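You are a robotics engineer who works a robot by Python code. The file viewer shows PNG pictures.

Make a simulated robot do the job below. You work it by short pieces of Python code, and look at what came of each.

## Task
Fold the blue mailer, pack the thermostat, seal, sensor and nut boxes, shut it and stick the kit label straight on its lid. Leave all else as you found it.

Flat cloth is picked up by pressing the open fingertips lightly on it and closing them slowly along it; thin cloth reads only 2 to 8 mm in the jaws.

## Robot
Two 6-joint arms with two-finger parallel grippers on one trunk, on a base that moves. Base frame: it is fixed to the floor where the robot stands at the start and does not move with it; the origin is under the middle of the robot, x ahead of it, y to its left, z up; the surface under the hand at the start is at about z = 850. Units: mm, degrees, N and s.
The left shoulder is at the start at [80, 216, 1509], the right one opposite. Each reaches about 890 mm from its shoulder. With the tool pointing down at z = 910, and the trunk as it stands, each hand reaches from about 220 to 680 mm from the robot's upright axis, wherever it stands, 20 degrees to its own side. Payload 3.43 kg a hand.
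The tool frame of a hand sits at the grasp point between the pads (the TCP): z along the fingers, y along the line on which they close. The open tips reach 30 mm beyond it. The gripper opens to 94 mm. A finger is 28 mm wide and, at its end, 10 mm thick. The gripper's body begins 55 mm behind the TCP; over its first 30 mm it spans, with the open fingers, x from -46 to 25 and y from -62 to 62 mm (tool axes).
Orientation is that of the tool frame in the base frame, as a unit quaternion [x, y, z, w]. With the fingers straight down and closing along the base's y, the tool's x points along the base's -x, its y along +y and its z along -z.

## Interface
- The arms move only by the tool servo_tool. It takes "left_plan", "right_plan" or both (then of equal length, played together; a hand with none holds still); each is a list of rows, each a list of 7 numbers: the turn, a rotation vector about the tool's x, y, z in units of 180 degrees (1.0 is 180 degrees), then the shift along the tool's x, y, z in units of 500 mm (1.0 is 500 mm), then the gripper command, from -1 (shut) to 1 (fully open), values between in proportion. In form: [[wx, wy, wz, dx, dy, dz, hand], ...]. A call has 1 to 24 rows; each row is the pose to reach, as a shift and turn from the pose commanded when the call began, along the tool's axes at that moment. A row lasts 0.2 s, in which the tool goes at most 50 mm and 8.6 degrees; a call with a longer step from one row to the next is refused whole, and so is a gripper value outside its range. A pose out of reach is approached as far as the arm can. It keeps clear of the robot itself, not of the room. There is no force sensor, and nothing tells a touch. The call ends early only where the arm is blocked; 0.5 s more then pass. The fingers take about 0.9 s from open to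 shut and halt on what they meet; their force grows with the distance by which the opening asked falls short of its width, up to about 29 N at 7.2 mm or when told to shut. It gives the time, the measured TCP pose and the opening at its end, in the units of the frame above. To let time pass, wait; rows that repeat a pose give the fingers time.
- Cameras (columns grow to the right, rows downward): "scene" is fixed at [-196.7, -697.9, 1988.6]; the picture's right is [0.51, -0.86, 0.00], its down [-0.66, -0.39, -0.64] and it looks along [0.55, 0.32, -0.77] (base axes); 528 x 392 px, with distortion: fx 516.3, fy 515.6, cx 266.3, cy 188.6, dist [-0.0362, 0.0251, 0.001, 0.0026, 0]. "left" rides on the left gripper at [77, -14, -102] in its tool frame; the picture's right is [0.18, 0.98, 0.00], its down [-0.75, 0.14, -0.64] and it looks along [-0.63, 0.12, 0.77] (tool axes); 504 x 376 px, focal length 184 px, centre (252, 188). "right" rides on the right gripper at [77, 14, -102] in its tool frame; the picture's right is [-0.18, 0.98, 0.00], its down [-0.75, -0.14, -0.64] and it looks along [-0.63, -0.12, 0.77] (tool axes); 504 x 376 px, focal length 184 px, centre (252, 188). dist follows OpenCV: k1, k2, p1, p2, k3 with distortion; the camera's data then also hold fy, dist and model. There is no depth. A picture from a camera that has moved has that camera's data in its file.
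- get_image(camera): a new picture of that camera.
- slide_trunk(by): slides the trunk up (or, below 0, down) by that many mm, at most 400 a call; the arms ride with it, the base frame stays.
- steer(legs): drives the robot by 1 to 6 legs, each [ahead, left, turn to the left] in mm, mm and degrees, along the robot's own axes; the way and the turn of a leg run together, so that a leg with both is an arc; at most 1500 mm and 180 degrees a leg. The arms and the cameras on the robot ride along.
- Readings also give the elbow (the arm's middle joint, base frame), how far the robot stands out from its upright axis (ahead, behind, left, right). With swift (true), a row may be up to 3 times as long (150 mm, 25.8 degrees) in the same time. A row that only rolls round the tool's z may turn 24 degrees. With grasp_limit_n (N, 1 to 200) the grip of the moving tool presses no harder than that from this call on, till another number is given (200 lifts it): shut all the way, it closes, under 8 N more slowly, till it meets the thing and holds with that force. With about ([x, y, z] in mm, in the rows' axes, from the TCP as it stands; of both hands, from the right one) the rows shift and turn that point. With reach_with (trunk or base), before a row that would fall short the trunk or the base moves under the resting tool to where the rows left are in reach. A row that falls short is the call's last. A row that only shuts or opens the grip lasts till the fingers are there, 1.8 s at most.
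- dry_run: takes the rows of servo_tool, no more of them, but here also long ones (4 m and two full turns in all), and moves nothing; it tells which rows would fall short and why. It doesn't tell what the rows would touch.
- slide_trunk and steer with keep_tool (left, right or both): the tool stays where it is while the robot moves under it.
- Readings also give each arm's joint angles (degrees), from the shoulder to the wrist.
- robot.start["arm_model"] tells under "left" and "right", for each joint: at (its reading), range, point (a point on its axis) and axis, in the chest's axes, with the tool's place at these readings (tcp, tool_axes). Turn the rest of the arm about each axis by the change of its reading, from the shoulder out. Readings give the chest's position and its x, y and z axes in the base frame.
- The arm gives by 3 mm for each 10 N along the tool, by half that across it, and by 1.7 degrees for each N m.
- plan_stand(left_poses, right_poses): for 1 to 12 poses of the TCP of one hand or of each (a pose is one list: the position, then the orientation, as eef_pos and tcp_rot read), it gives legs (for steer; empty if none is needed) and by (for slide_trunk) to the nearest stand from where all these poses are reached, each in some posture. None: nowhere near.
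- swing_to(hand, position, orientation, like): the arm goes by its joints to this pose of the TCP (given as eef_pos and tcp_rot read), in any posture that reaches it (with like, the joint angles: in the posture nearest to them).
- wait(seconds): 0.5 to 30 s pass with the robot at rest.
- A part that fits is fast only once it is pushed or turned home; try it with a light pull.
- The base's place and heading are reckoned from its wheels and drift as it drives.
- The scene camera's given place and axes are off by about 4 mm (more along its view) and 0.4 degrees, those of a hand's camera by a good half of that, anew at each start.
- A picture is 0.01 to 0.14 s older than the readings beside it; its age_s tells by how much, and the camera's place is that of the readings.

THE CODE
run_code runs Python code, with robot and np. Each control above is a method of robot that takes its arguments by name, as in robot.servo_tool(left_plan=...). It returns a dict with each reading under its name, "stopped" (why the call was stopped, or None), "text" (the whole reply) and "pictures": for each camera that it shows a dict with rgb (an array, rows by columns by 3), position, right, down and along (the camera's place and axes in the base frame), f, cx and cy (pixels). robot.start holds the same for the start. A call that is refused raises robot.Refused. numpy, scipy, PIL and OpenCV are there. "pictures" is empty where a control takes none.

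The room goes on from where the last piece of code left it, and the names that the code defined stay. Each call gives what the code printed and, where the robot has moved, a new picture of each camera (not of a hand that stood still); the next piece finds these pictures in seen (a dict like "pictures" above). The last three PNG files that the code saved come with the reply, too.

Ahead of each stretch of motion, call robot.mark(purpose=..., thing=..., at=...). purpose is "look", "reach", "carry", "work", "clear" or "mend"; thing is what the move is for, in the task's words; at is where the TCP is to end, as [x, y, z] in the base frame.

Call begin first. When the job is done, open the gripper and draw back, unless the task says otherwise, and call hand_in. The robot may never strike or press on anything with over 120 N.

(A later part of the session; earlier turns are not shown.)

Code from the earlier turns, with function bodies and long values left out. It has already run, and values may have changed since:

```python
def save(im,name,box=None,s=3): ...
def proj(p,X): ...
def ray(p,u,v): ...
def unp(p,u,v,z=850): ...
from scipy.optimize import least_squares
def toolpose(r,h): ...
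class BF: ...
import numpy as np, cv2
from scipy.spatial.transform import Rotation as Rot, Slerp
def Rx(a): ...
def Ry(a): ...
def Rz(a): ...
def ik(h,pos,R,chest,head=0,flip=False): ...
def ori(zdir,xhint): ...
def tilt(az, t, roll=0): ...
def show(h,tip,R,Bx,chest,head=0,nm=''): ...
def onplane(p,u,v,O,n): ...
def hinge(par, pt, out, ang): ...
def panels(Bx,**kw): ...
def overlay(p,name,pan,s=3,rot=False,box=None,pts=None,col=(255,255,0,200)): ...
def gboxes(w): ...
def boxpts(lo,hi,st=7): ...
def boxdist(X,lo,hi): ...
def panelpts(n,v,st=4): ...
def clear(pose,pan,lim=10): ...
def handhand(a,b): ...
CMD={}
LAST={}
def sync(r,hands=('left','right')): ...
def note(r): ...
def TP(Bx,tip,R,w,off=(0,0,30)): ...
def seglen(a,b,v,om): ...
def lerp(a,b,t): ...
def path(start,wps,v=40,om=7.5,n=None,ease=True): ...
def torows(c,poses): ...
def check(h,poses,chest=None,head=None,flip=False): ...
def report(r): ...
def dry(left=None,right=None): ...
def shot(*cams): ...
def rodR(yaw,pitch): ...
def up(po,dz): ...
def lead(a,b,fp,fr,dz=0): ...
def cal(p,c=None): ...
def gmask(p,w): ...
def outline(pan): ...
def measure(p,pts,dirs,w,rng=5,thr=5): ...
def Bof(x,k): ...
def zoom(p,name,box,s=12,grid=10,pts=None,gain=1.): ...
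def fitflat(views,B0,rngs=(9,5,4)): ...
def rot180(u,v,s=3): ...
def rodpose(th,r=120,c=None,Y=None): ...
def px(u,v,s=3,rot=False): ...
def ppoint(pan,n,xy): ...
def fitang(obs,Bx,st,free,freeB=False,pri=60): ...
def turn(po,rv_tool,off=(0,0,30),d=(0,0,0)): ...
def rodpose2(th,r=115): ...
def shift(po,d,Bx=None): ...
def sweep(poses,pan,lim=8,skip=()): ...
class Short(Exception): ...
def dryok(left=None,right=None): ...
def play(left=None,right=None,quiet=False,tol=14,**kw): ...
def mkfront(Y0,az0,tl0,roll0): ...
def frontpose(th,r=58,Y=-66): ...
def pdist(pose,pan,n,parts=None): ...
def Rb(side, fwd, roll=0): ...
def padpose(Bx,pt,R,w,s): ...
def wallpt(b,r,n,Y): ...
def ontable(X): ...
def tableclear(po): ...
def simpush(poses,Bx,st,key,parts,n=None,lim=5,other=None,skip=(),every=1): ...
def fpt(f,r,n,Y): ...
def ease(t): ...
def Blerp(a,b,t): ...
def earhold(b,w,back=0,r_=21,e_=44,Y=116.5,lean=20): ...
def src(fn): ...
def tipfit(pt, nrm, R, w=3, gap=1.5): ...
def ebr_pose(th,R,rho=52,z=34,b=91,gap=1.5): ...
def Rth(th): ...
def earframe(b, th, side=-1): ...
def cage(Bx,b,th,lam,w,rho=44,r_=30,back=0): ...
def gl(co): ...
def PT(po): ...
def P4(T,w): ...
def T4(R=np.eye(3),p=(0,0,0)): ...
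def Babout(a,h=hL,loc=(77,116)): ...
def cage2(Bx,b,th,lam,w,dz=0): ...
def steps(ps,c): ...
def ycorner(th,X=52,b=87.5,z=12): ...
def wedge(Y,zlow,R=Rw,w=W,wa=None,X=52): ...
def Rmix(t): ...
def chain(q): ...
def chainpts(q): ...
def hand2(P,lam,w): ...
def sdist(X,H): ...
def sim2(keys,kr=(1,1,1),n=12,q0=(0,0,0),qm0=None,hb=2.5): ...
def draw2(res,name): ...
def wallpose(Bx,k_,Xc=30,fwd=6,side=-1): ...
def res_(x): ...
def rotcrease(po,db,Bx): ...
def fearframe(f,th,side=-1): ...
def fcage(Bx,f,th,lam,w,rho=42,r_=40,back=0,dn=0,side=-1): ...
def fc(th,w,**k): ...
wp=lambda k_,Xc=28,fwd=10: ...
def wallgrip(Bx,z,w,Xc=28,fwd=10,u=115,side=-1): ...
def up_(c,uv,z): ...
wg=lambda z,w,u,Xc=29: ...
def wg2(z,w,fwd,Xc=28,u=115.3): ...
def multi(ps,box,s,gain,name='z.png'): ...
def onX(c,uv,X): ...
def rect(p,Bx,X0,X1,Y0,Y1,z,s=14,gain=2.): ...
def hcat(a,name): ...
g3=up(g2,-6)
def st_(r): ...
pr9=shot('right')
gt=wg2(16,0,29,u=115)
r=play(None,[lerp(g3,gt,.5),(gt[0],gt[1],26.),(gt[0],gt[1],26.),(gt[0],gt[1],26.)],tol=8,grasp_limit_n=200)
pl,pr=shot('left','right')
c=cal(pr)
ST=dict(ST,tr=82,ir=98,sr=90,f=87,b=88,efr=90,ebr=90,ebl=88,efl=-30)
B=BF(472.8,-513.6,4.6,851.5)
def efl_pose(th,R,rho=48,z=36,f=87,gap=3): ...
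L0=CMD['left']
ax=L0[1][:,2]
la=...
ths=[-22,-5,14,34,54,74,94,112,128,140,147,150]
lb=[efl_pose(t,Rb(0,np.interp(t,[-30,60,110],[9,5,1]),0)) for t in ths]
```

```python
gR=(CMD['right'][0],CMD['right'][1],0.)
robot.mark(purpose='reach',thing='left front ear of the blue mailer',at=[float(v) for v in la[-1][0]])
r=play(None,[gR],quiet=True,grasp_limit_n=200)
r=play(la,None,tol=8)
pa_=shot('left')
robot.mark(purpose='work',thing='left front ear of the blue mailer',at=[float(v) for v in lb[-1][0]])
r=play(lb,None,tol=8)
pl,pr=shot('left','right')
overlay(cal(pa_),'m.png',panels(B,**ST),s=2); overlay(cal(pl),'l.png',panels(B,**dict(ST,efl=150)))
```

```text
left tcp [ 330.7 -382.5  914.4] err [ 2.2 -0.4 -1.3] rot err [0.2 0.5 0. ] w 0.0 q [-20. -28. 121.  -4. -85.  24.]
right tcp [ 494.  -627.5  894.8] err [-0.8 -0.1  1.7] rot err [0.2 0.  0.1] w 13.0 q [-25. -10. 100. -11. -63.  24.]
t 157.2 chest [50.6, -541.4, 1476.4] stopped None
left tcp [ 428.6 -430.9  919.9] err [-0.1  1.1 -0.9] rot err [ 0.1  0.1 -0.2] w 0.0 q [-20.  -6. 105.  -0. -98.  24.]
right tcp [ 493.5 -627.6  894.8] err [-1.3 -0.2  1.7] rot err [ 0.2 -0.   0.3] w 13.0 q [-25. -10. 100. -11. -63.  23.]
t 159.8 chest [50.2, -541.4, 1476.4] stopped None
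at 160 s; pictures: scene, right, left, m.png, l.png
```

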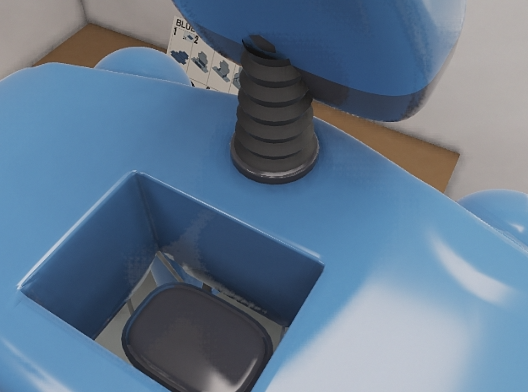

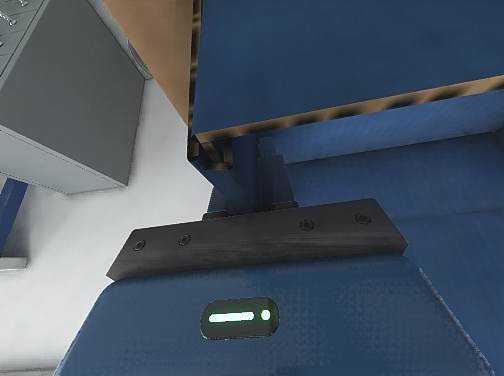

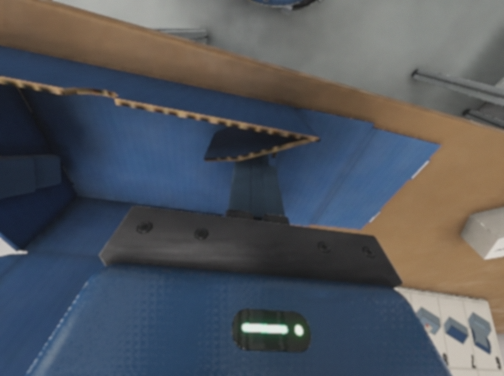

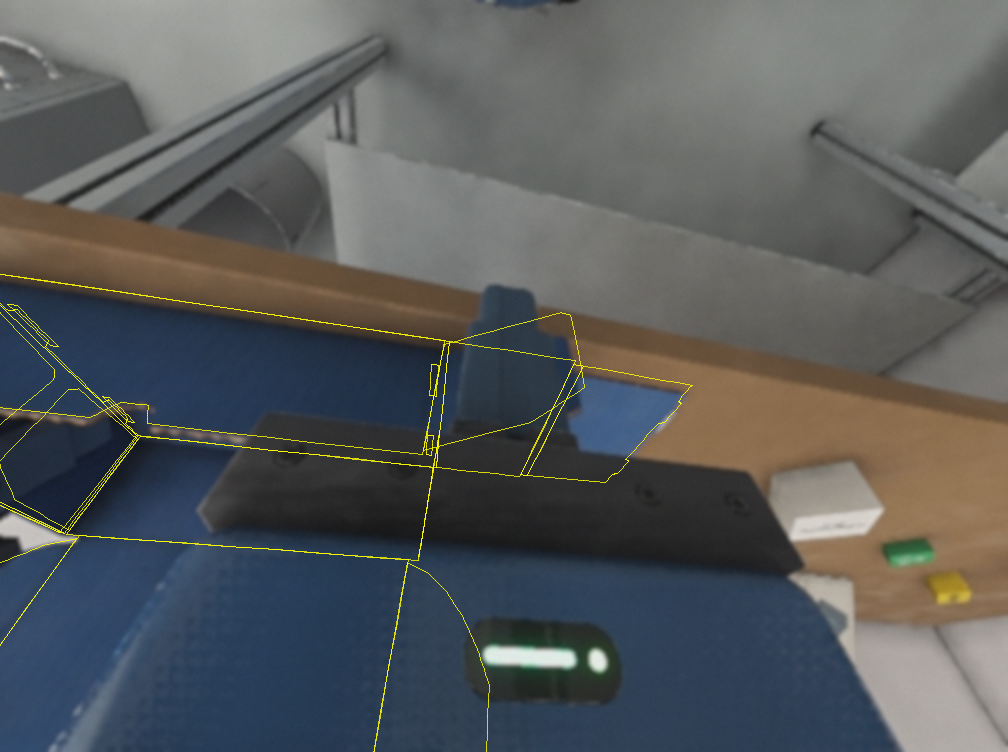

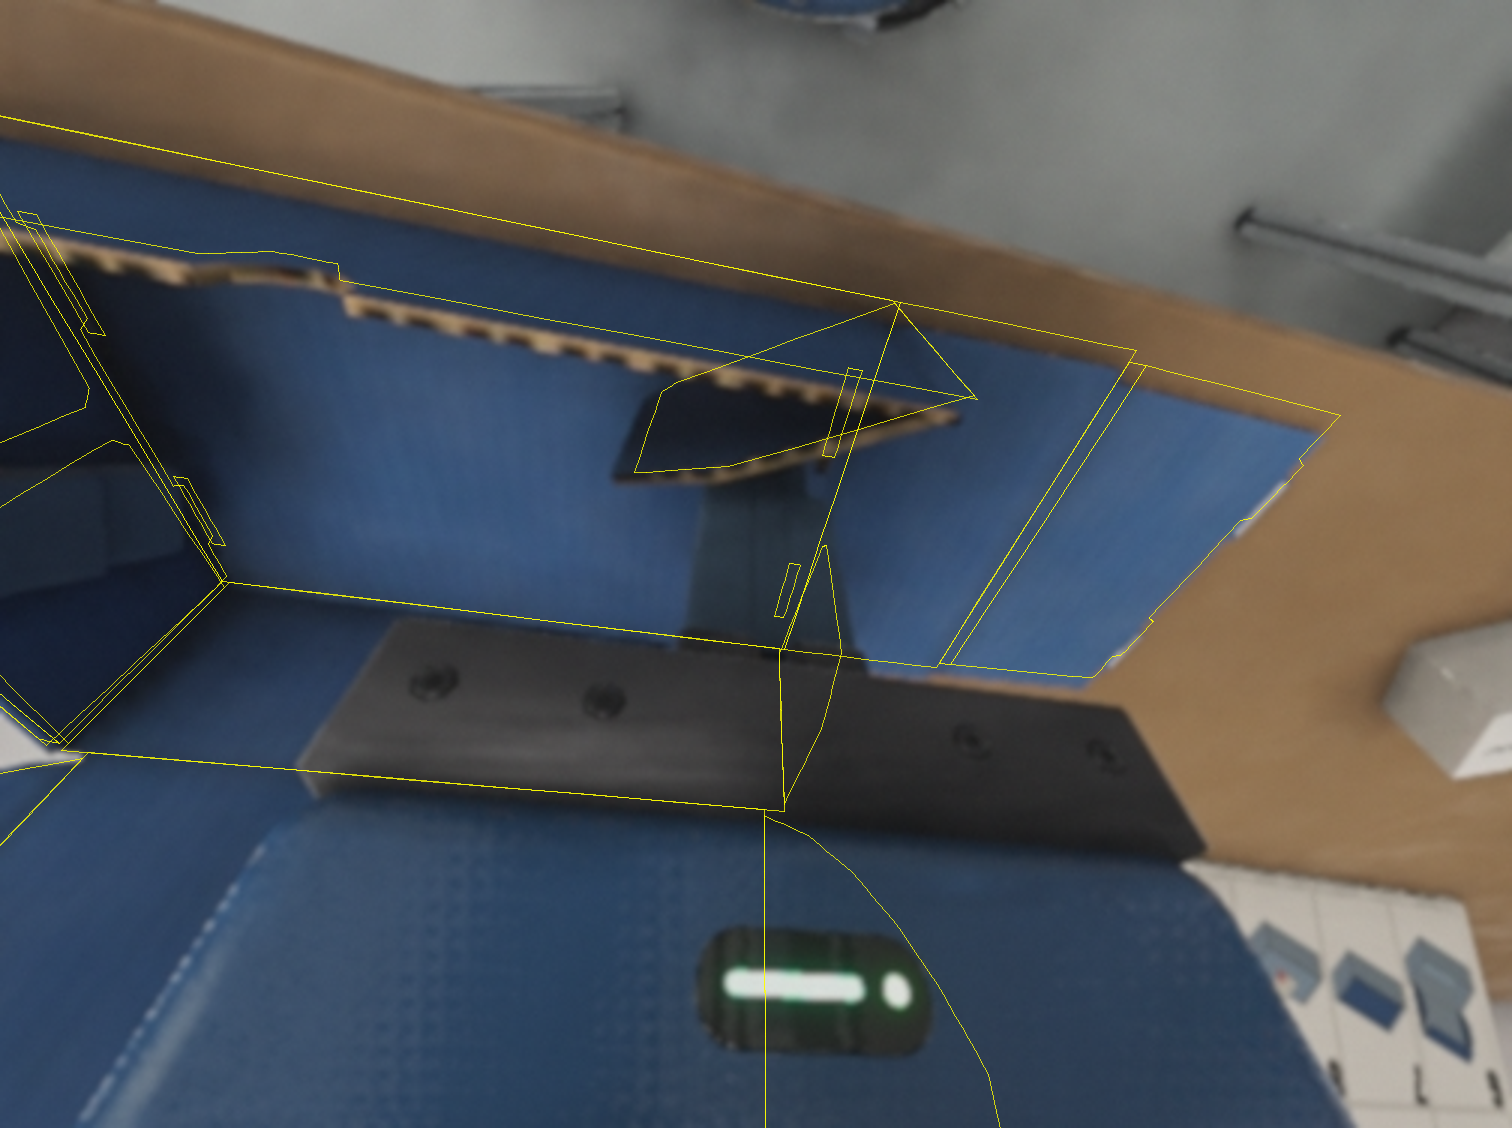

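```python
obs=[(pl,'f',(74.5,-116),px(958,419)),(pl,'efl',(71.5,57),px(615,479)),(pl,'il',(73,70.5),px(1322,430)),(pl,'il',(73,-70.5),px(1088,686)),(pl,'f',(74.5,-10),px(348,308)),(pl,'sl',(75,77),px(1122,364)),(pl,'b',(75,-116),px(62,752)),(pl,'base',(-77,118.5),px(885,322))]
pan=panels(B,**dict(ST,efl=150)); print([B.b(ppoint(pan,'efl',xy)).round() for xy in [(71.5,57),(71.5,-57)]])
B11,ST11=fitang(obs,B,dict(ST,efl=152),['f','efl','b'],freeB=True,pri=10)
class FR:
    def __init__(s,R,o): s.R=R; s.o=np.array(o,float); s.x,s.y,s.z=s.o; s.a=np.degrees(np.arctan2(R[1,0],R[0,0]))
    def w(s,p): return np.array(p,float)@s.R.T+s.o
    def b(s,p): return (np.array(p,float)-s.o)@s.R
def tilted(Bx,ang,lift=0,piv=(0,-120,0)):
    R=Bx.R@Rx(ang); return FR(R,Bx.w(piv)-R@np.array(piv,float)+[0,0,lift])
def TB(Bx): return T4(Bx.R,Bx.w([0,0,0]))
print(B11.b(CMD['right'][0]+CMD['right'][1][:,2]*30).round(1))
```

```text
[array([-44.,  54.,  60.]), array([-38.,  54., -54.])]
{'f': 85.6, 'efl': 153.3, 'b': 92.7} [ 479.5 -514.     4.9] res [ 0.9  0.2  1.6 -0.8  0.5 -0.4 -0.8 -0.6 -2.5  0.9 -0.3  1.4  0.   0.   1.4  0.3]
[  20.  -114.7   15.3]
at 160 s; pictures: none, as the robot has not moved
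```

```python
B=BF(476.5,-514,5.0,851.5); ST=dict(ST,f=86,efl=80,b=88)
for h,w0 in(('left',0.),('right',0.)):
    sync(LAST,[h]); CMD[h]=(CMD[h][0],CMD[h][1],w0)
Rrel=np.linalg.inv(TB(B))@PT(CMD['right'])
def Rhold(Bx): return P4(TB(Bx)@Rrel,0.)
Bt=tilted(B,12,3)
def lw(Bx,k_,Xc=26,fwd=10): return wallpose(Bx,k_,Xc=Xc,fwd=fwd,side=1)
lc=[efl_pose(t,Rb(0,np.interp(t,[60,110],[5,1]),0)) for t in (143,126,104,82)]
lc+=path(lc[-1],[TP(B,[-22,172,56],Rb(-6,6,0),0),TP(B,[0,255,96],Rb(-18,8,0),8),lw(Bt,(335,10,42,14)),lw(Bt,(335,-18,45,14))],v=36,om=7,ease=False)
n=len(lc); ts=[ease((i-5)/(n-1-5)) for i in range(n)]
Bs=[tilted(B,12*t,3*min(1,3*t)) for t in ts]; rc=[Rhold(b_) for b_ in Bs]
for i in range(4,n): print(i,B.b(lc[i][0]+lc[i][1][:,2]*30).round(),round(12*ts[i]),clear(lc[i],panels(Bs[i],**ST),20),tableclear(lc[i]))
print(dryok(lc,rc))
robot.mark(purpose='reach',thing='left side wall of the blue mailer',at=[float(v) for v in lc[-1][0]])
r=play(lc,rc,tol=8)
pl,pr=shot('left','right')
overlay(cal(pl),'l.png',panels(Bt,**dict(ST,sl=-8,tl=-1,il=-1)))
```

```text
4 [-24. 167.  53.] 0 {} 51.7
5 [-16. 196.  67.] 0 {} 64.3
6 [ -8. 225.  81.] 1 {} 77.0
7 [ -0. 253.  95.] 4 {} 89.6
8 [ 11. 283. 102.] 8 {} 94.9
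9 [ 23. 312. 110.] 11 {} 99.8
10 [ 25. 323.  84.] 12 {} 72.8
(True, 'every row is in reach')
left tcp [ 468.  -174.2  959.6] err [-0.3 -0.1 -0.5] rot err [-0.2 -0.1  0.1] w 13.5 q [  40.    7.   92.   34. -110.  -32.]
right tcp [ 495.6 -636.6  895.7] err [ 1.3  0.1 -2.3] rot err [-0.5 -0.2 -0.1] w 13.0 q [-16. -12. 101.   5. -59.  14.]
t 162.4 chest [50.5, -541.0, 1476.4] stopped None
at 162 s; pictures: scene, right, left, l.png
```

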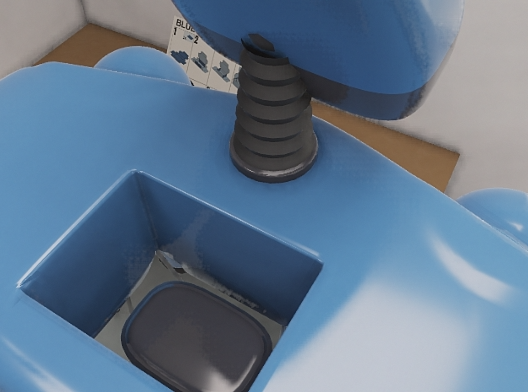

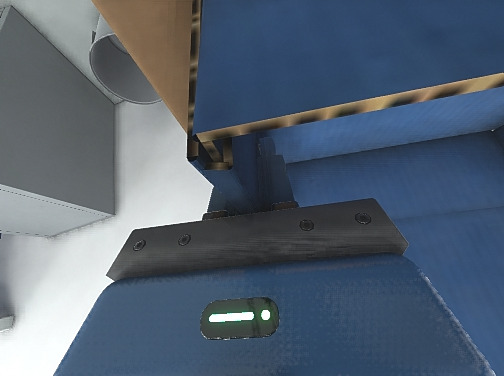

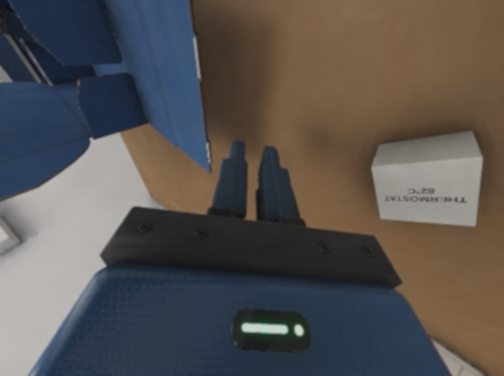

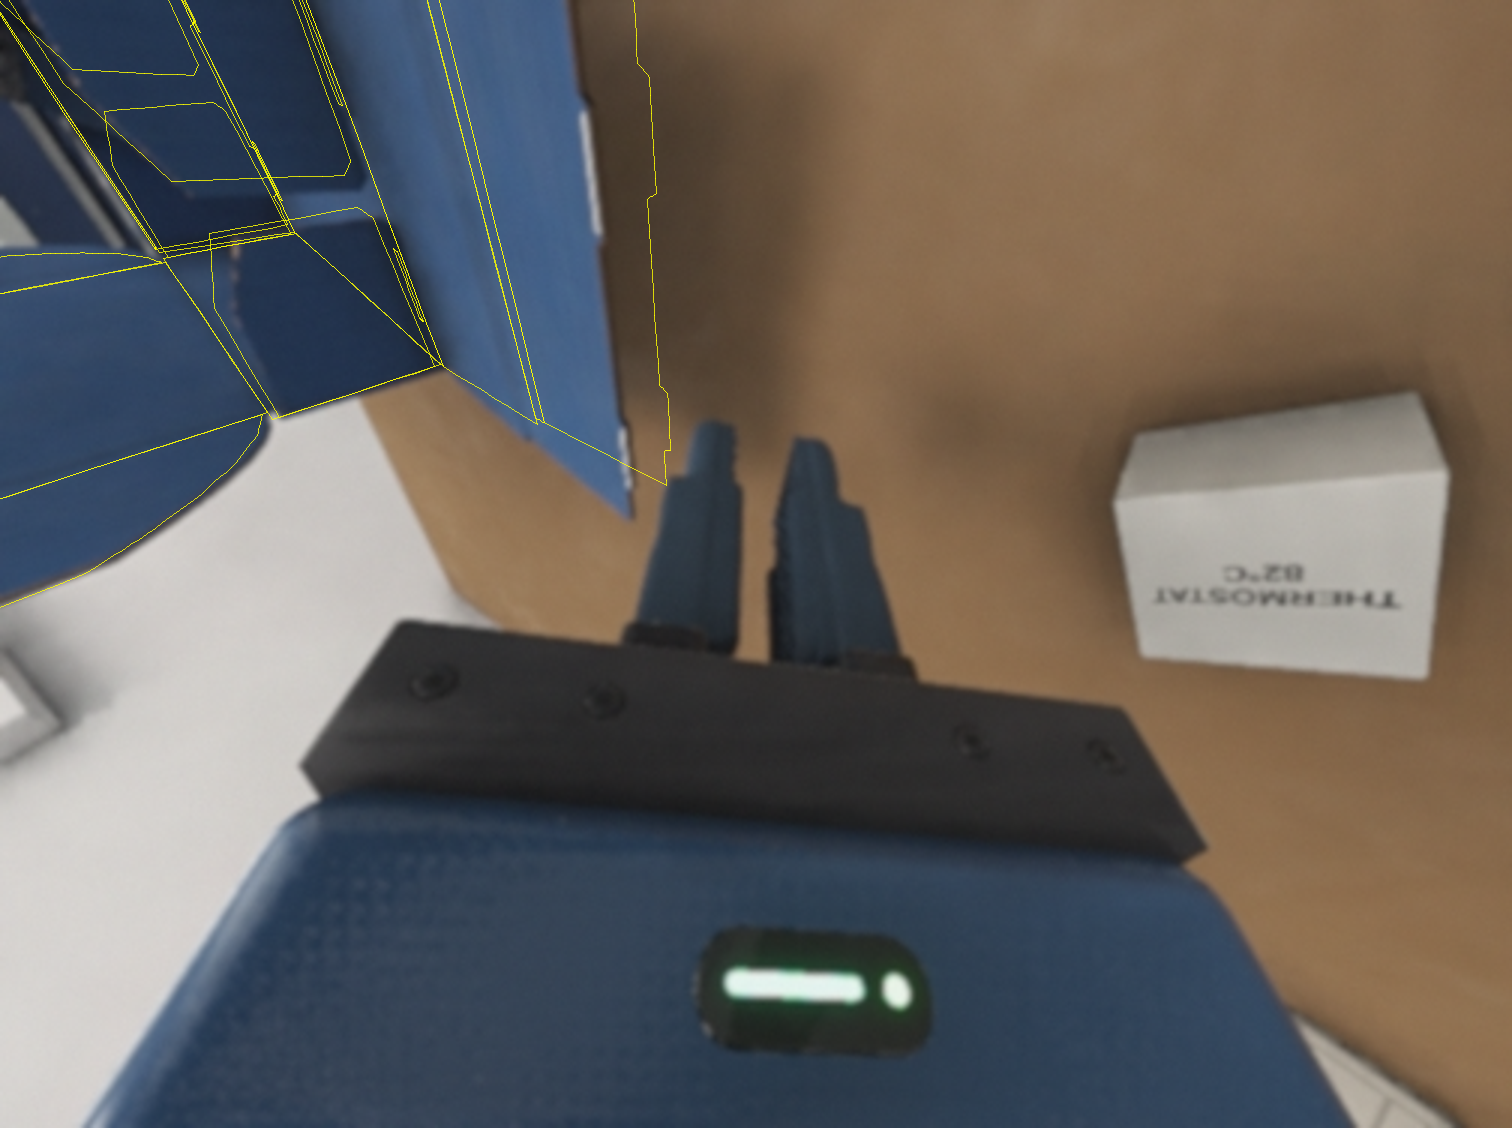

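```python
obs=[(pl,'il',(73,-70.5),px(633,518)),(pl,'il',(76.5,-29),px(624,428)),(pl,'il',(76.5,29),px(602,235)),(pl,'il',(76.5,52),px(590,108)),(pl,'b',(0,116),px(443,367)),(pl,'b',(75,116),px(279,418)),(pl,'b',(75,-116),px(163,258)),
(pl,'efl',(71.5,57),px(190,194)),(pl,'efl',(71.5,7),px(362,186)),(pl,'ebl',(71.5,-57),px(232,246)),(pl,'ebl',(71.5,-7),px(368,222))]
def fit6(obs,Bx,st,free,pri=20,pb=(4,4,4,2,2,2)):
    x0=np.array([st.get(k,0) for k in free],float)
    def un(x):
        s=dict(st); s.update(zip(free,x[:len(free)])); d=x[len(free):]; return FR(Bx.R@Rot.from_rotvec(np.radians(d[3:])).as_matrix(),Bx.w(d[:3])),s
    def rs(x):
        b,s=un(x); pan=panels(b,**s)
        return np.r_[np.concatenate([proj(cal(p),ppoint(pan,n,xy))-uv for p,n,xy,uv in obs]),(x[:len(free)]-x0)/pri,x[len(free):]/np.array(pb)]
    s=least_squares(rs,np.r_[x0,np.zeros(6)]); b,s2=un(s.x)
    print({k:round(float(s2[k]),1) for k in free},s.x[len(free):].round(1),'res',s.fun[:2*len(obs)].round(1)); return b,s2
Bf,STf=fit6(obs,Bt,dict(ST,sl=-2,il=0,ebl=84),['sl','il','efl','ebl','b'],pb=(3,2,2,1,.7,.7))
overlay(cal(pl),'l.png',panels(Bf,**STf),s=2)
print([Bt.b(ppoint(panels(Bf,**STf),'il',(76.5,y))).round(1) for y in (-40,40)])
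```

```text
{'sl': -1.5, 'il': 0.8, 'efl': 72.4, 'ebl': 84.1, 'b': 88.8} [ 2.1 -0.1 -0.9 -0.4 -0.  -0.6] res [-0.7 -0.6  0.6  0.1  0.2 -1.6 -0.4  1.5  0.9  0.7  0.2  1.5 -0.1 -0.1 -0.4 -0.4 -0.3 -0.2 -1.4 -0.1  1.9 -0.6]
[array([ 45.1, 275.4,  -4.8]), array([-34.8, 276.3,  -4.8])]
at 162 s; pictures: l.png
```

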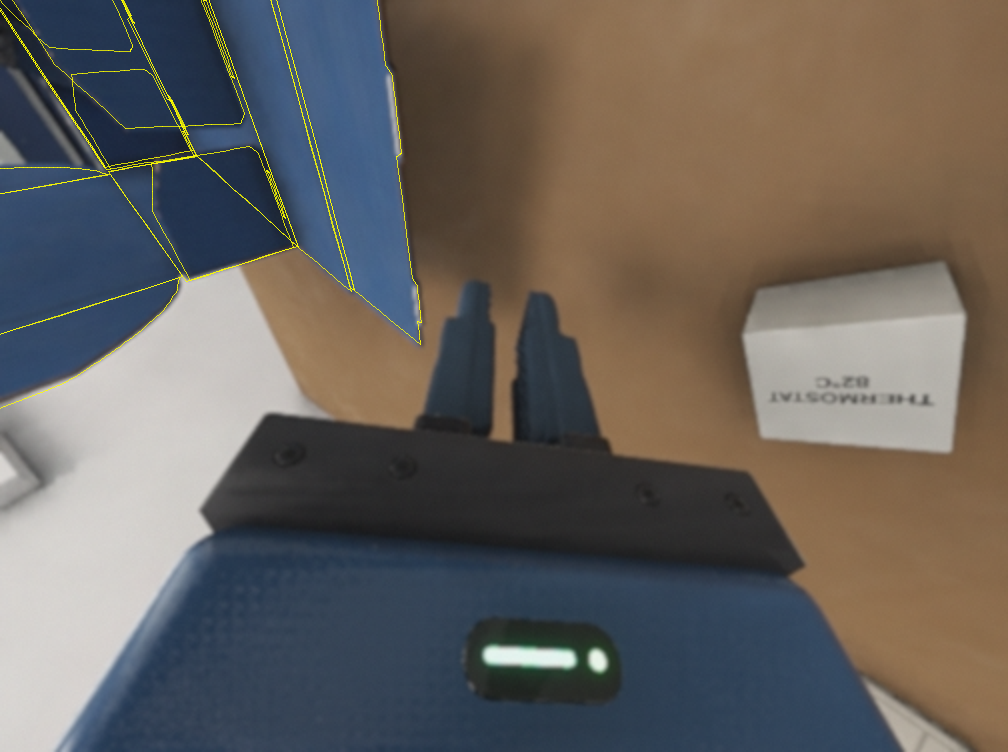

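```python
c=cal(pl); pth=pl
def vert(c,bot,top):
    p0=unp(c,*bot,851.); o=np.array(c['position']); d=np.array(ray(c,*top)); t=((p0-o)[:2]@d[:2])/(d[:2]@d[:2]); return p0,(o+t*d)
for b_,t_ in (((1135,436),(1115,498)),((1416,392),(1449,472))):
    print([x.round(1) for x in vert(c,px(*b_),px(*t_))])
for h_ in (890,895,900): print(h_,[unp(c,*px(*uv),h_)[:2].round() for uv in [(1115,498),(1449,472),(1428,679),(1141,656)]])
ST=dict(STf,f=86)
K1=[((306,-40,45,16),12),((282,-56,45,18),12),((268,-40,45,22),10.5),((258,-10,45,26),6.5),((245,12,45,30),2.5),((232,30,45,32),0)]
LP=[];RP=[]
prev=((335,-18,45,14),12)
for k_,a_ in K1:
    for t in (.5,1):
        kk=np.array(prev[0])*(1-t)+np.array(k_)*t; aa=prev[1]*(1-t)+a_*t; b_=tilted(B,aa,3*min(1,aa/4))
        LP.append(lw(b_,kk)); RP.append(Rhold(b_))
    prev=(k_,a_)
for po in LP: 
    X=np.vstack([boxpts(lo,hi,12) for lo,hi in gboxes(po[2]).values()])@po[1].T+po[0]; m=X[:,1]>-125
    print((po[0]+po[1][:,2]*30).round(),tableclear(po),X[m,2].min().round())
print(dryok(LP,RP),steps(LP,CMD['left'])); print(check('left',LP)[:,[0,1,4]].round().T)
```

```text
[array([ 460.7, -108. ,  851. ]), array([ 460.6, -107.7,  888.5])]
[array([424.3, -64.9, 851. ]), array([424. , -64.7, 890.8])]
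890 [array([ 460., -108.]), array([424., -64.]), array([467., -28.]), array([504., -72.])]
895 [array([ 457., -109.]), array([423., -67.]), array([464., -32.]), array([499., -74.])]
900 [array([ 454., -110.]), array([421., -69.]), array([461., -35.]), array([495., -76.])]
[ 474. -202.  922.] 59.0 955.0
[ 475. -215.  908.] 45.2 941.0
[ 476. -225.  898.] 34.9 939.0
[ 477. -236.  888.] 24.6 942.0
[ 478. -244.  890.] 25.6 951.0
[ 478. -253.  892.] 26.9 967.0
[ 479. -260.  893.] 27.1 968.0
[ 479. -266.  895.] 27.8 969.0
[ 480. -273.  894.] 24.8 969.0
[ 480. -280.  891.] 21.2 964.0
[ 481. -286.  892.] 21.0 972.0
[ 481. -292.  893.] 21.1 991.0
(True, 'every row is in reach') (np.float64(18.3), np.float64(2.0))
left 12 rows; d max 557 min margin 8.1 q min [  32.    2.   84.   33. -107.  -32.] max [  39.    6.   90.   44. -100.  -29.] step 3.0
[[  39.   37.   36.   35.   34.   33.   33.   33.   33.   33.   33.   32.]
 [   6.    5.    4.    3.    3.    2.    2.    2.    2.    2.    2.    2.]
 [-107. -104. -102. -100. -100. -100. -100. -100. -100. -100. -100. -100.]]
at 162 s; pictures: scene
```

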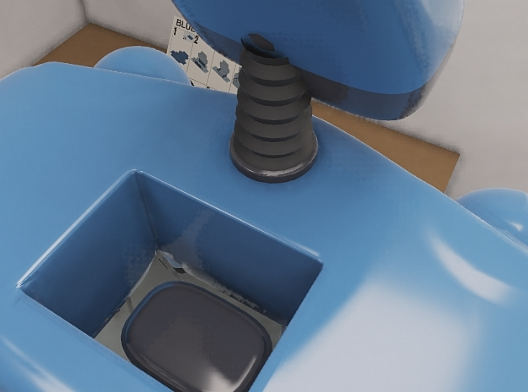

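```python
robot.mark(purpose='work',thing='left side wall of the blue mailer',at=[float(v) for v in lw(B,(124,61,30,50))[0]])
sel=[0,1,2,3,5,6,7,8,9,10,11]
r=play([LP[i] for i in sel],[RP[i] for i in sel],tol=8)
pl,pr=shot('left','right')
overlay(cal(pl),'l.png',panels(B,**dict(ST,sl=29,tl=15,il=12,efl=78)))
```

```text
left tcp [ 476.  -272.1  914.5] err [ 0.3 -0.9  1. ] rot err [ 0.1 -0.   0.5] w 31.5 q [  32.    2.   84.   44. -100.  -29.]
right tcp [ 493.9 -627.9  894.8] err [ 0.4 -0.3  0. ] rot err [-0.1 -0.1 -0.5] w 13.0 q [-25. -10. 100. -11. -63.  24.]
t 166.2 chest [50.6, -541.3, 1476.4] stopped None
at 166 s; pictures: scene, right, left, l.png
```

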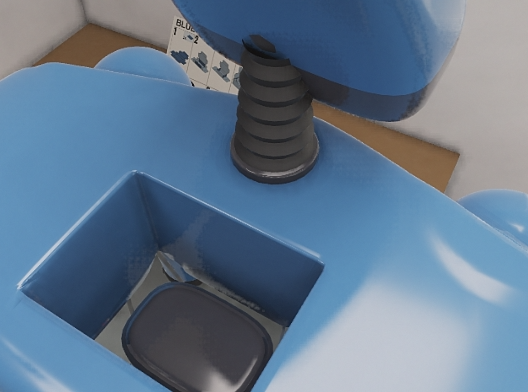

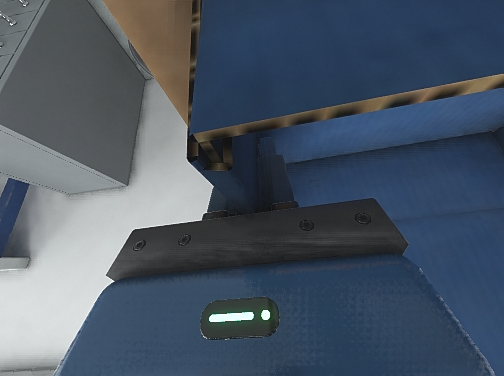

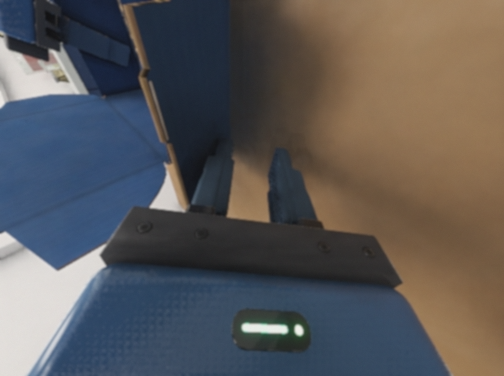

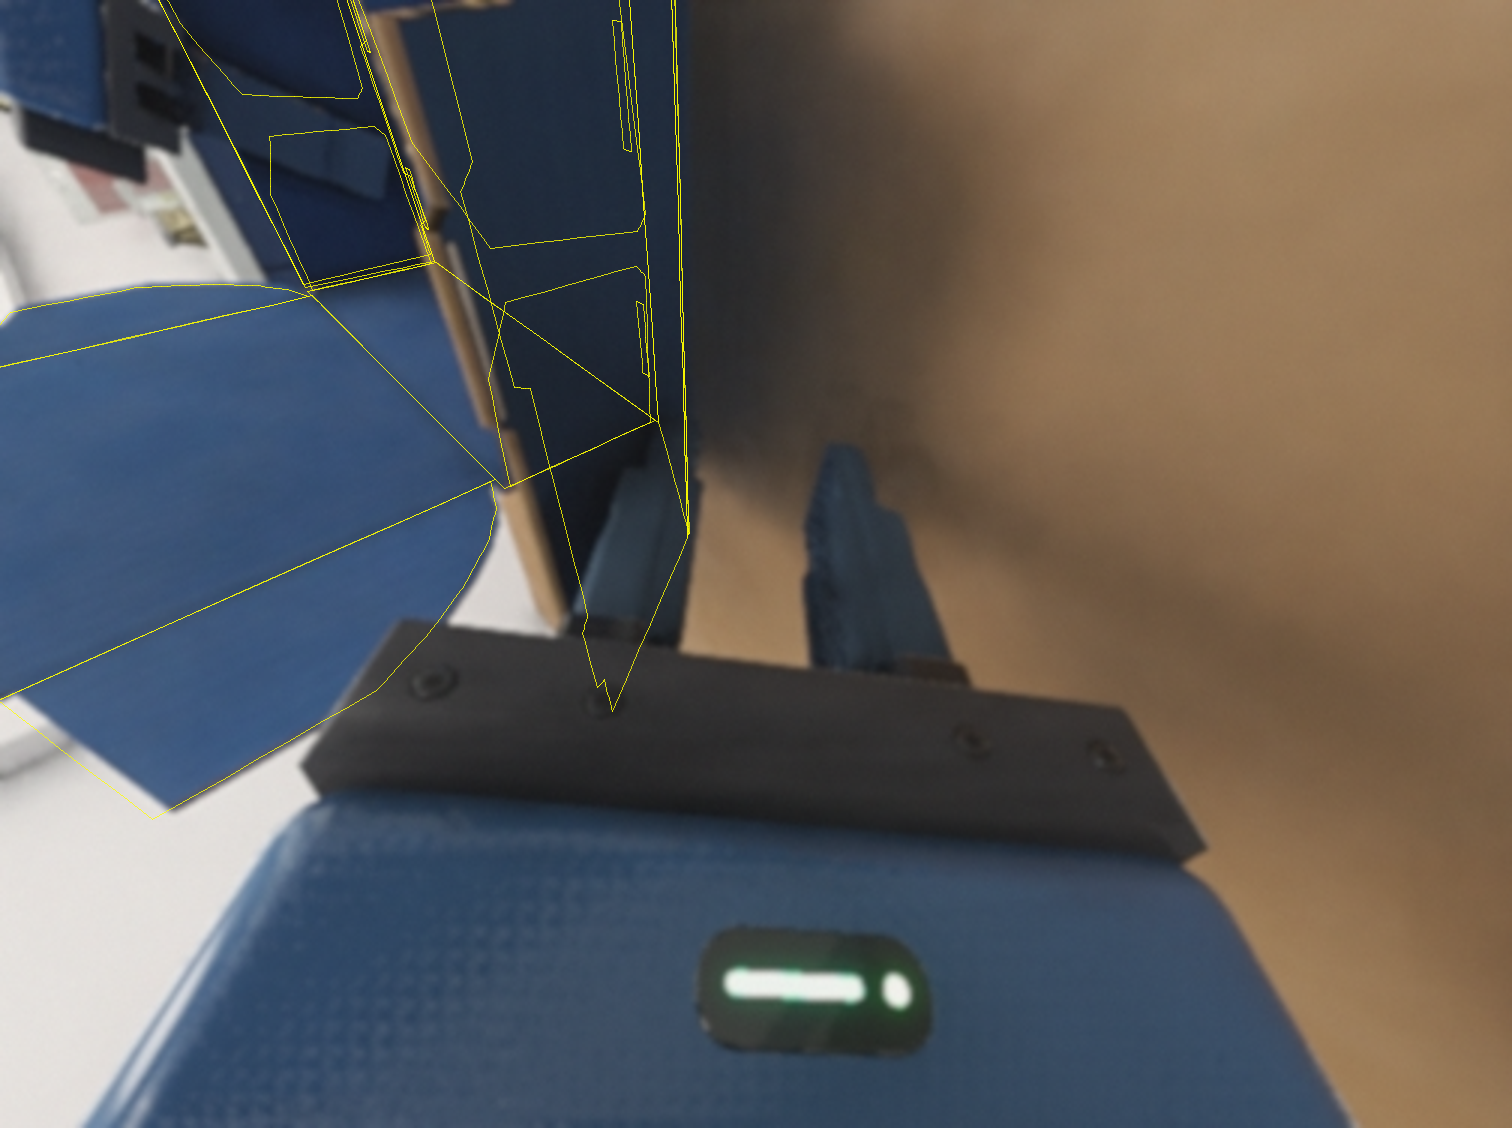

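```python
c=cal(pl)
def res_(x):
    pan=panels(B,**dict(ST,sl=x[0],tl=x[1],il=x[1]*.8)); o=[]
    for xy,uv in (((73,70.5),(387,20)),((76.5,52),(424,232)),((76.5,29),(488,428))): o+=list(proj(c,ppoint(pan,'il',xy))-px(*uv))
    q=np.array([proj(c,ppoint(pan,'sl',(75,y,-1.5))) for y in np.linspace(77,-60,20)]); o+=list(np.interp([10,130],q[:,1],q[:,0])-[230,231.5])
    return np.array(o)
s_=least_squares(res_,[30,12]); print(s_.x,s_.fun.round(1))
overlay(cal(pl),'l.png',panels(B,**dict(ST,sl=s_.x[0],tl=s_.x[1],il=.8*s_.x[1])),s=2); zoom(pl,'z.png',(200,0,280,170),s=6,gain=3)
```

```text
[30.36656584 14.35299438] [  0.  -30.9   5.  -13.6   3.5 -13.2  -5.7  -3.9]
at 166 s; pictures: l.png, z.png
```

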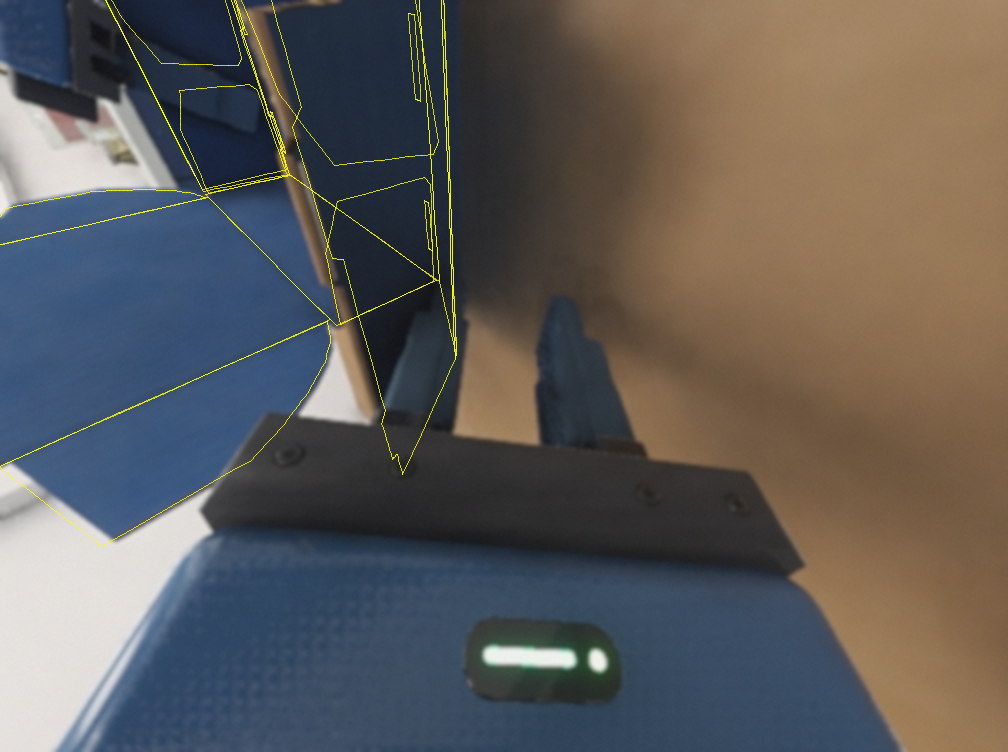

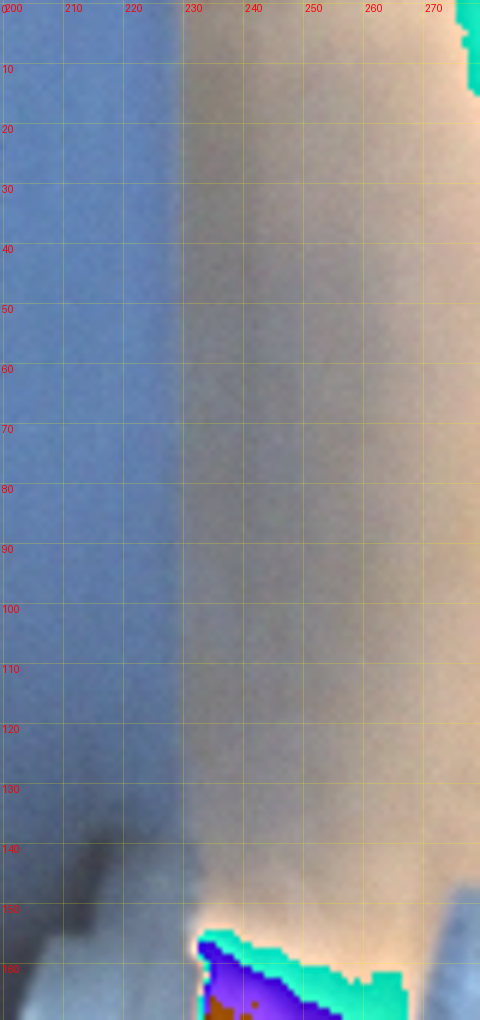

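```python
B=BF(479.5,-514,4.8,851.5)
KEY=[(232,30,45,32),(203,42,47,35),(172,52,46,42),(145,58,44,51),(124.5,60,42,55),(125,61,30,50)]
for kr in ((1,.6,.6),(1,1,1)):
    rs=sim2(KEY,kr,n=8,q0=(28.5,17,14),qm0=(28.5,17,14)); print([x[1].round().astype(int).tolist() for x in rs])
sync(LAST,['left']); CMD['left']=(CMD['left'][0],CMD['left'][1],32.)
p2=path(CMD['left'],[lw(B,k_,Xc=25) for k_ in KEY[1:]],v=18,om=6)
print(len(p2),sweep(p2,panels(B,**ST),20,skip=('sl','tl','il','ebl','efl')))
r=play(p2,None,tol=8)
pl,pr=shot('left','right')
st=dict(ST,sl=87,tl=46,il=43,ebl=88,efl=88)
overlay(cal(pl),'l.png',panels(B,**st))
```

```text
[[51, 18, 13], [75, 24, 12], [67, 46, 45], [87, 38, 35], [86, 47, 42]]
[[52, 13, 10], [77, 16, 11], [88, 29, 21], [87, 38, 35], [86, 48, 41]]
10 {}
left tcp [ 487.1 -395.9  951.6] err [-0.8 -1.4  1.2] rot err [-0.1  0.2 -0.4] w 50.5 q [  5.  -6. 105.  30. -90.  -1.]
right tcp [ 493.6 -627.4  894.8] err [0.1 0.2 0. ] rot err [ 0.2  0.  -0.3] w 13.0 q [-25. -10. 100. -11. -63.  24.]
t 168.8 chest [49.3, -542.4, 1475.6] stopped None
at 169 s; pictures: scene, left, l.png
```

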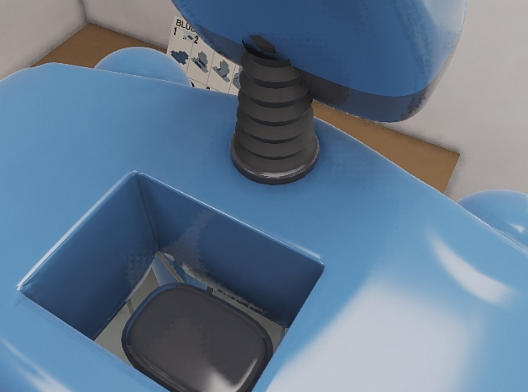

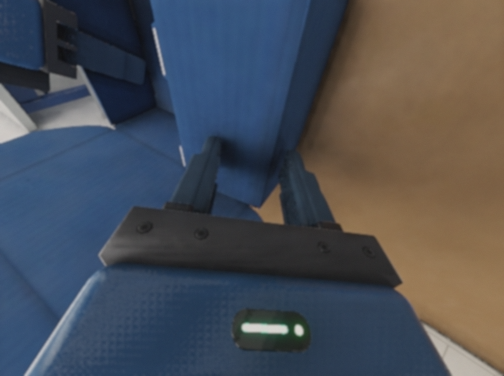

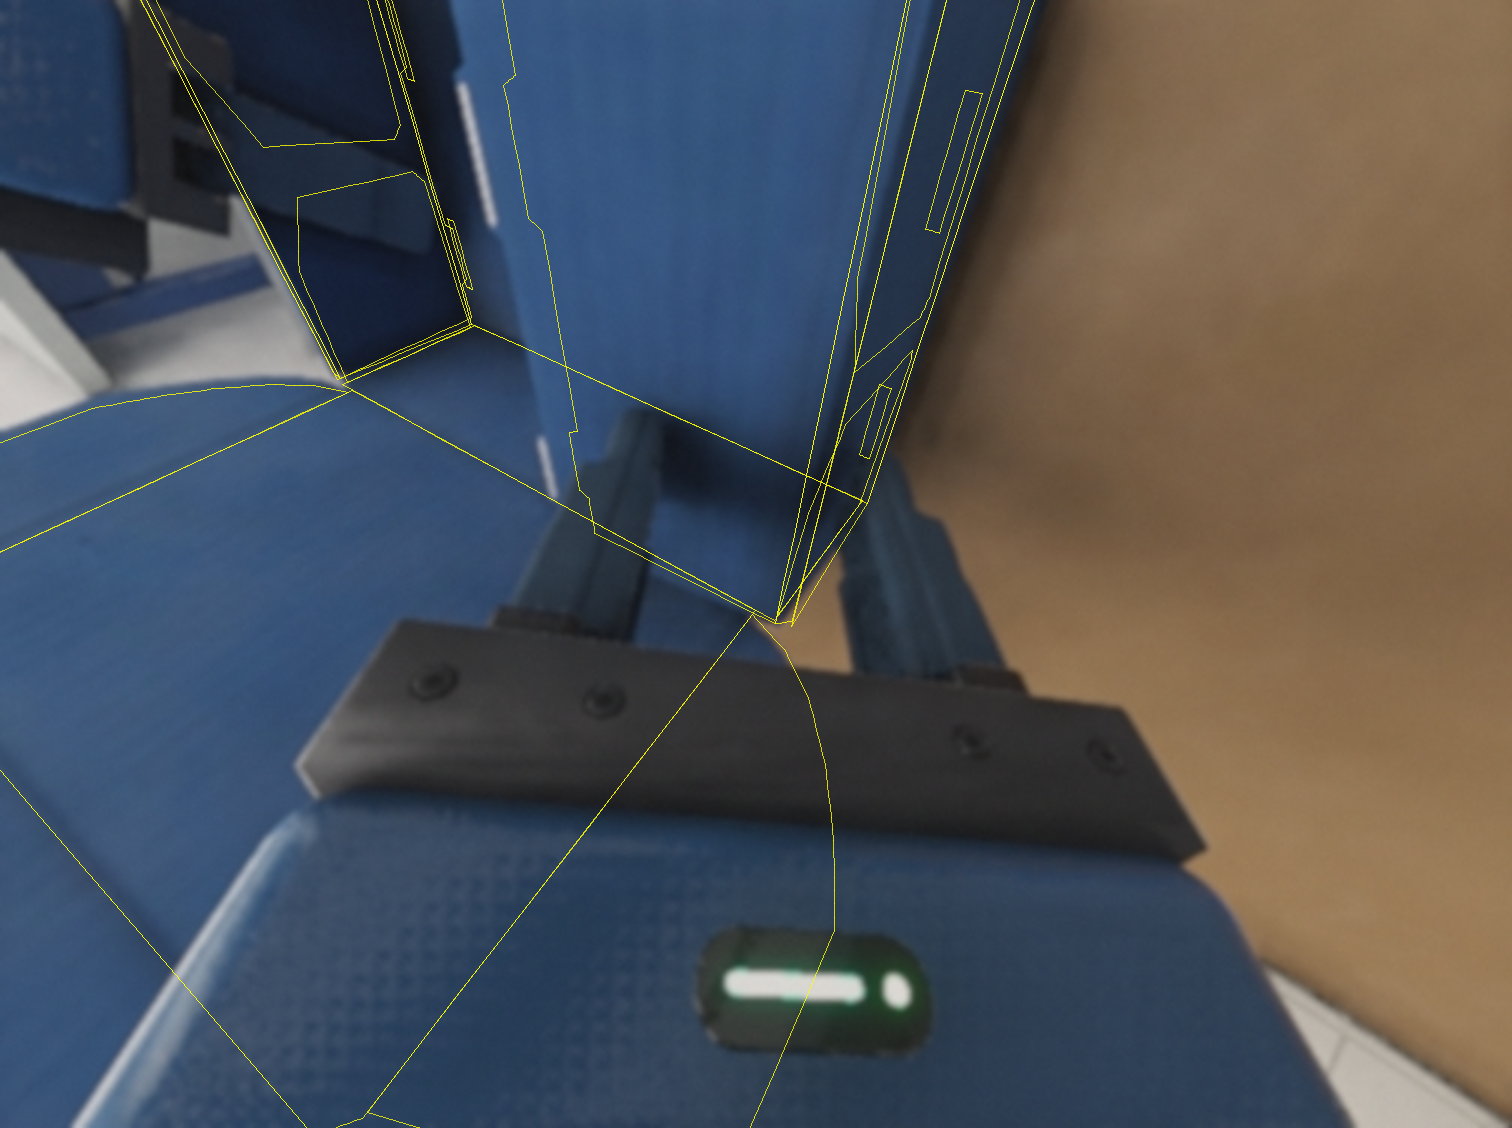

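```python
sync(LAST,['left']); CMD['left']=(CMD['left'][0],CMD['left'][1],50.)
K3=[(125,62,22,46),(125.5,62,14,43),(125.5,61,7,40),(125,59,2,38),(124.5,55,0,38)]
p3=[lw(B,k_,Xc=26) for k_ in K3]
p3=[(p[0],p[1],w0) for p,w0 in zip(p3,(43,38,38,38,38))]
print(steps(p3,CMD['left']),sweep(p3,panels(B,**ST),20,skip=('sl','tl','il','ebl','efl')))
r=play(p3,None,tol=10)
pl,pr=shot('left','right')
st=dict(ST,sl=88,tl=68,il=64,ebl=88,efl=88)
overlay(cal(pl),'l.png',panels(B,**st))
```

```text
(np.float64(4.9), np.float64(8.1)) {'body/dl': (20.0, 0)}
left tcp [ 491.9 -407.   936.2] err [0.5 0.1 0.2] rot err [-0.1  0.   0.3] w 37.8 q [-15.  -3. 104.  -3. -92.  19.]
right tcp [ 493.7 -627.3  895.1] err [0.2 0.3 0.3] rot err [ 0.3 -0.2 -0.5] w 13.0 q [-25. -10. 100. -12. -63.  24.]
t 170.3 chest [49.4, -542.5, 1475.6] stopped None
at 170 s; pictures: scene, left, l.png
```

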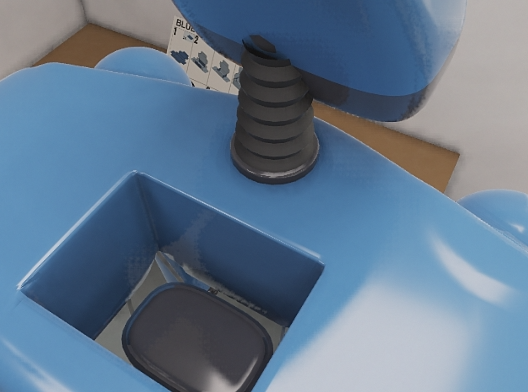

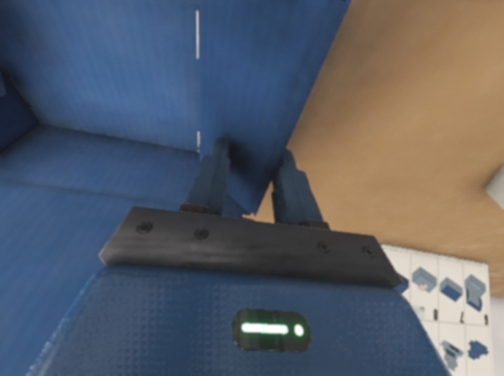

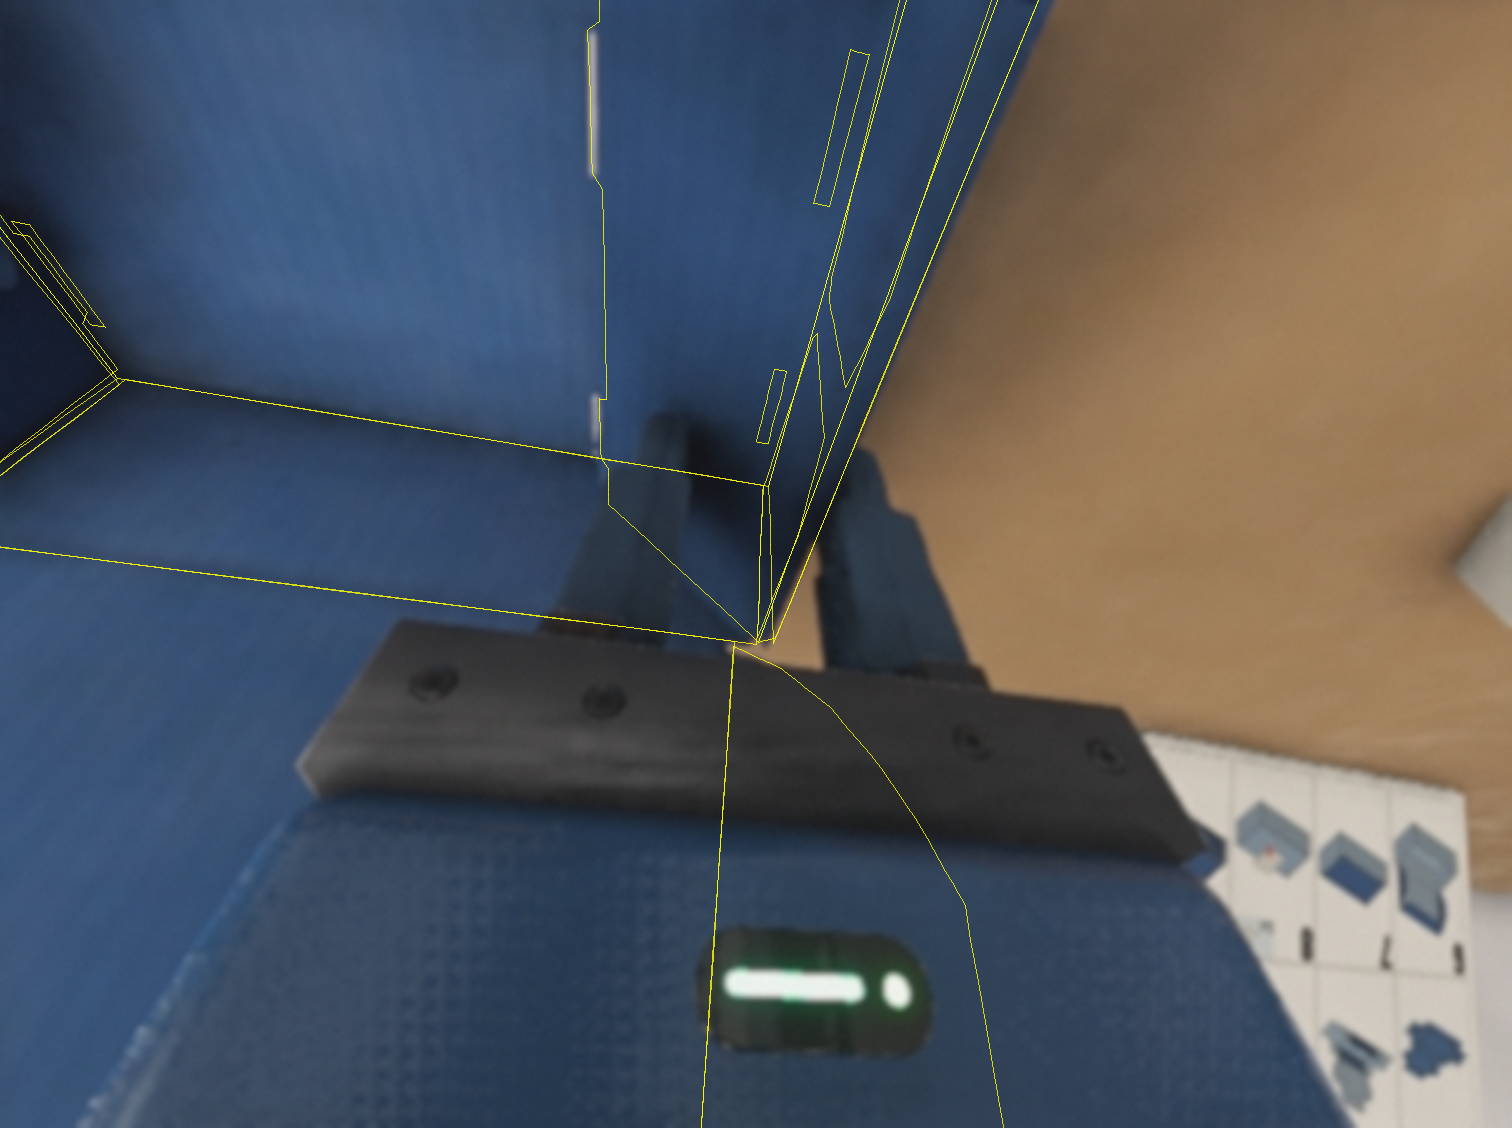

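```python
def lg(z,w,u,fwd,Xc=27): return wallgrip(B,z,w,Xc=Xc,u=u,fwd=fwd,side=1)
p4=[lg(47,38,105,14),lg(36,38,104.5,19),lg(25,38,104,24),lg(17,38,104,28),lg(15,0,105,29),lg(15,0,110,29),lg(15,0,114.5,29),lg(15,0,115.3,29),lg(15,0,115.3,29)]
print(steps(p4,CMD['left']),sweep(p4,panels(B,**dict(ST,f=88)),16,skip=('sl','tl','il','ebl','efl')),handhand(p4[-1],CMD['right']))
r=play(p4[:4],None,tol=7)
r=play(p4[4:],None,tol=7,grasp_limit_n=200)
pl,pr=shot('left','right'); pl0=pl
def stl(r): return B.b(toolpose(r,'left')[0]+toolpose(r,'left')[1][:,2]*30).round(1),r['left_gripper_width'],r['time']
print(stl(r)); save(np.clip(pl['rgb']*1.7,0,255).astype(np.uint8),'l.png')
```

```text
(np.float64(12.2), np.float64(5.0)) {'f+/base': (5.8, 4), 'f-/base': (5.8, 4), 'cam/f': (9.1, 4)} (100.6, 'body2/body2')
left tcp [ 483.6 -409.2  893.3] err [-0.1  0.1 -1.7] rot err [-0.1 -0.3  0. ] w 37.8 q [-19. -13. 102. -12. -64.  27.]
right tcp [ 493.4 -627.   895.1] err [-0.1  0.6  0.3] rot err [ 0.1 -0.2 -0.4] w 13.0 q [-25. -10. 100. -11. -63.  24.]
t 171.6 chest [49.5, -542.2, 1475.6] stopped None
left tcp [ 481.9 -399.8  893.1] err [-0.4 -1.7  0.4] rot err [-0.8  0.2 -0.3] w 15.4 q [-17. -14. 103. -11. -62.  25.]
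right tcp [ 493.2 -627.7  895.1] err [-0.3 -0.1  0.3] rot err [ 0.1 -0.1 -0.4] w 13.0 q [-25. -10. 100. -11. -63.  24.]
t 172.7 chest [49.4, -543.2, 1475.8] stopped None
(array([ 26.4, 113.2,  15.3]), 15.4, 172.7)
at 173 s; pictures: scene, left, l.png
```

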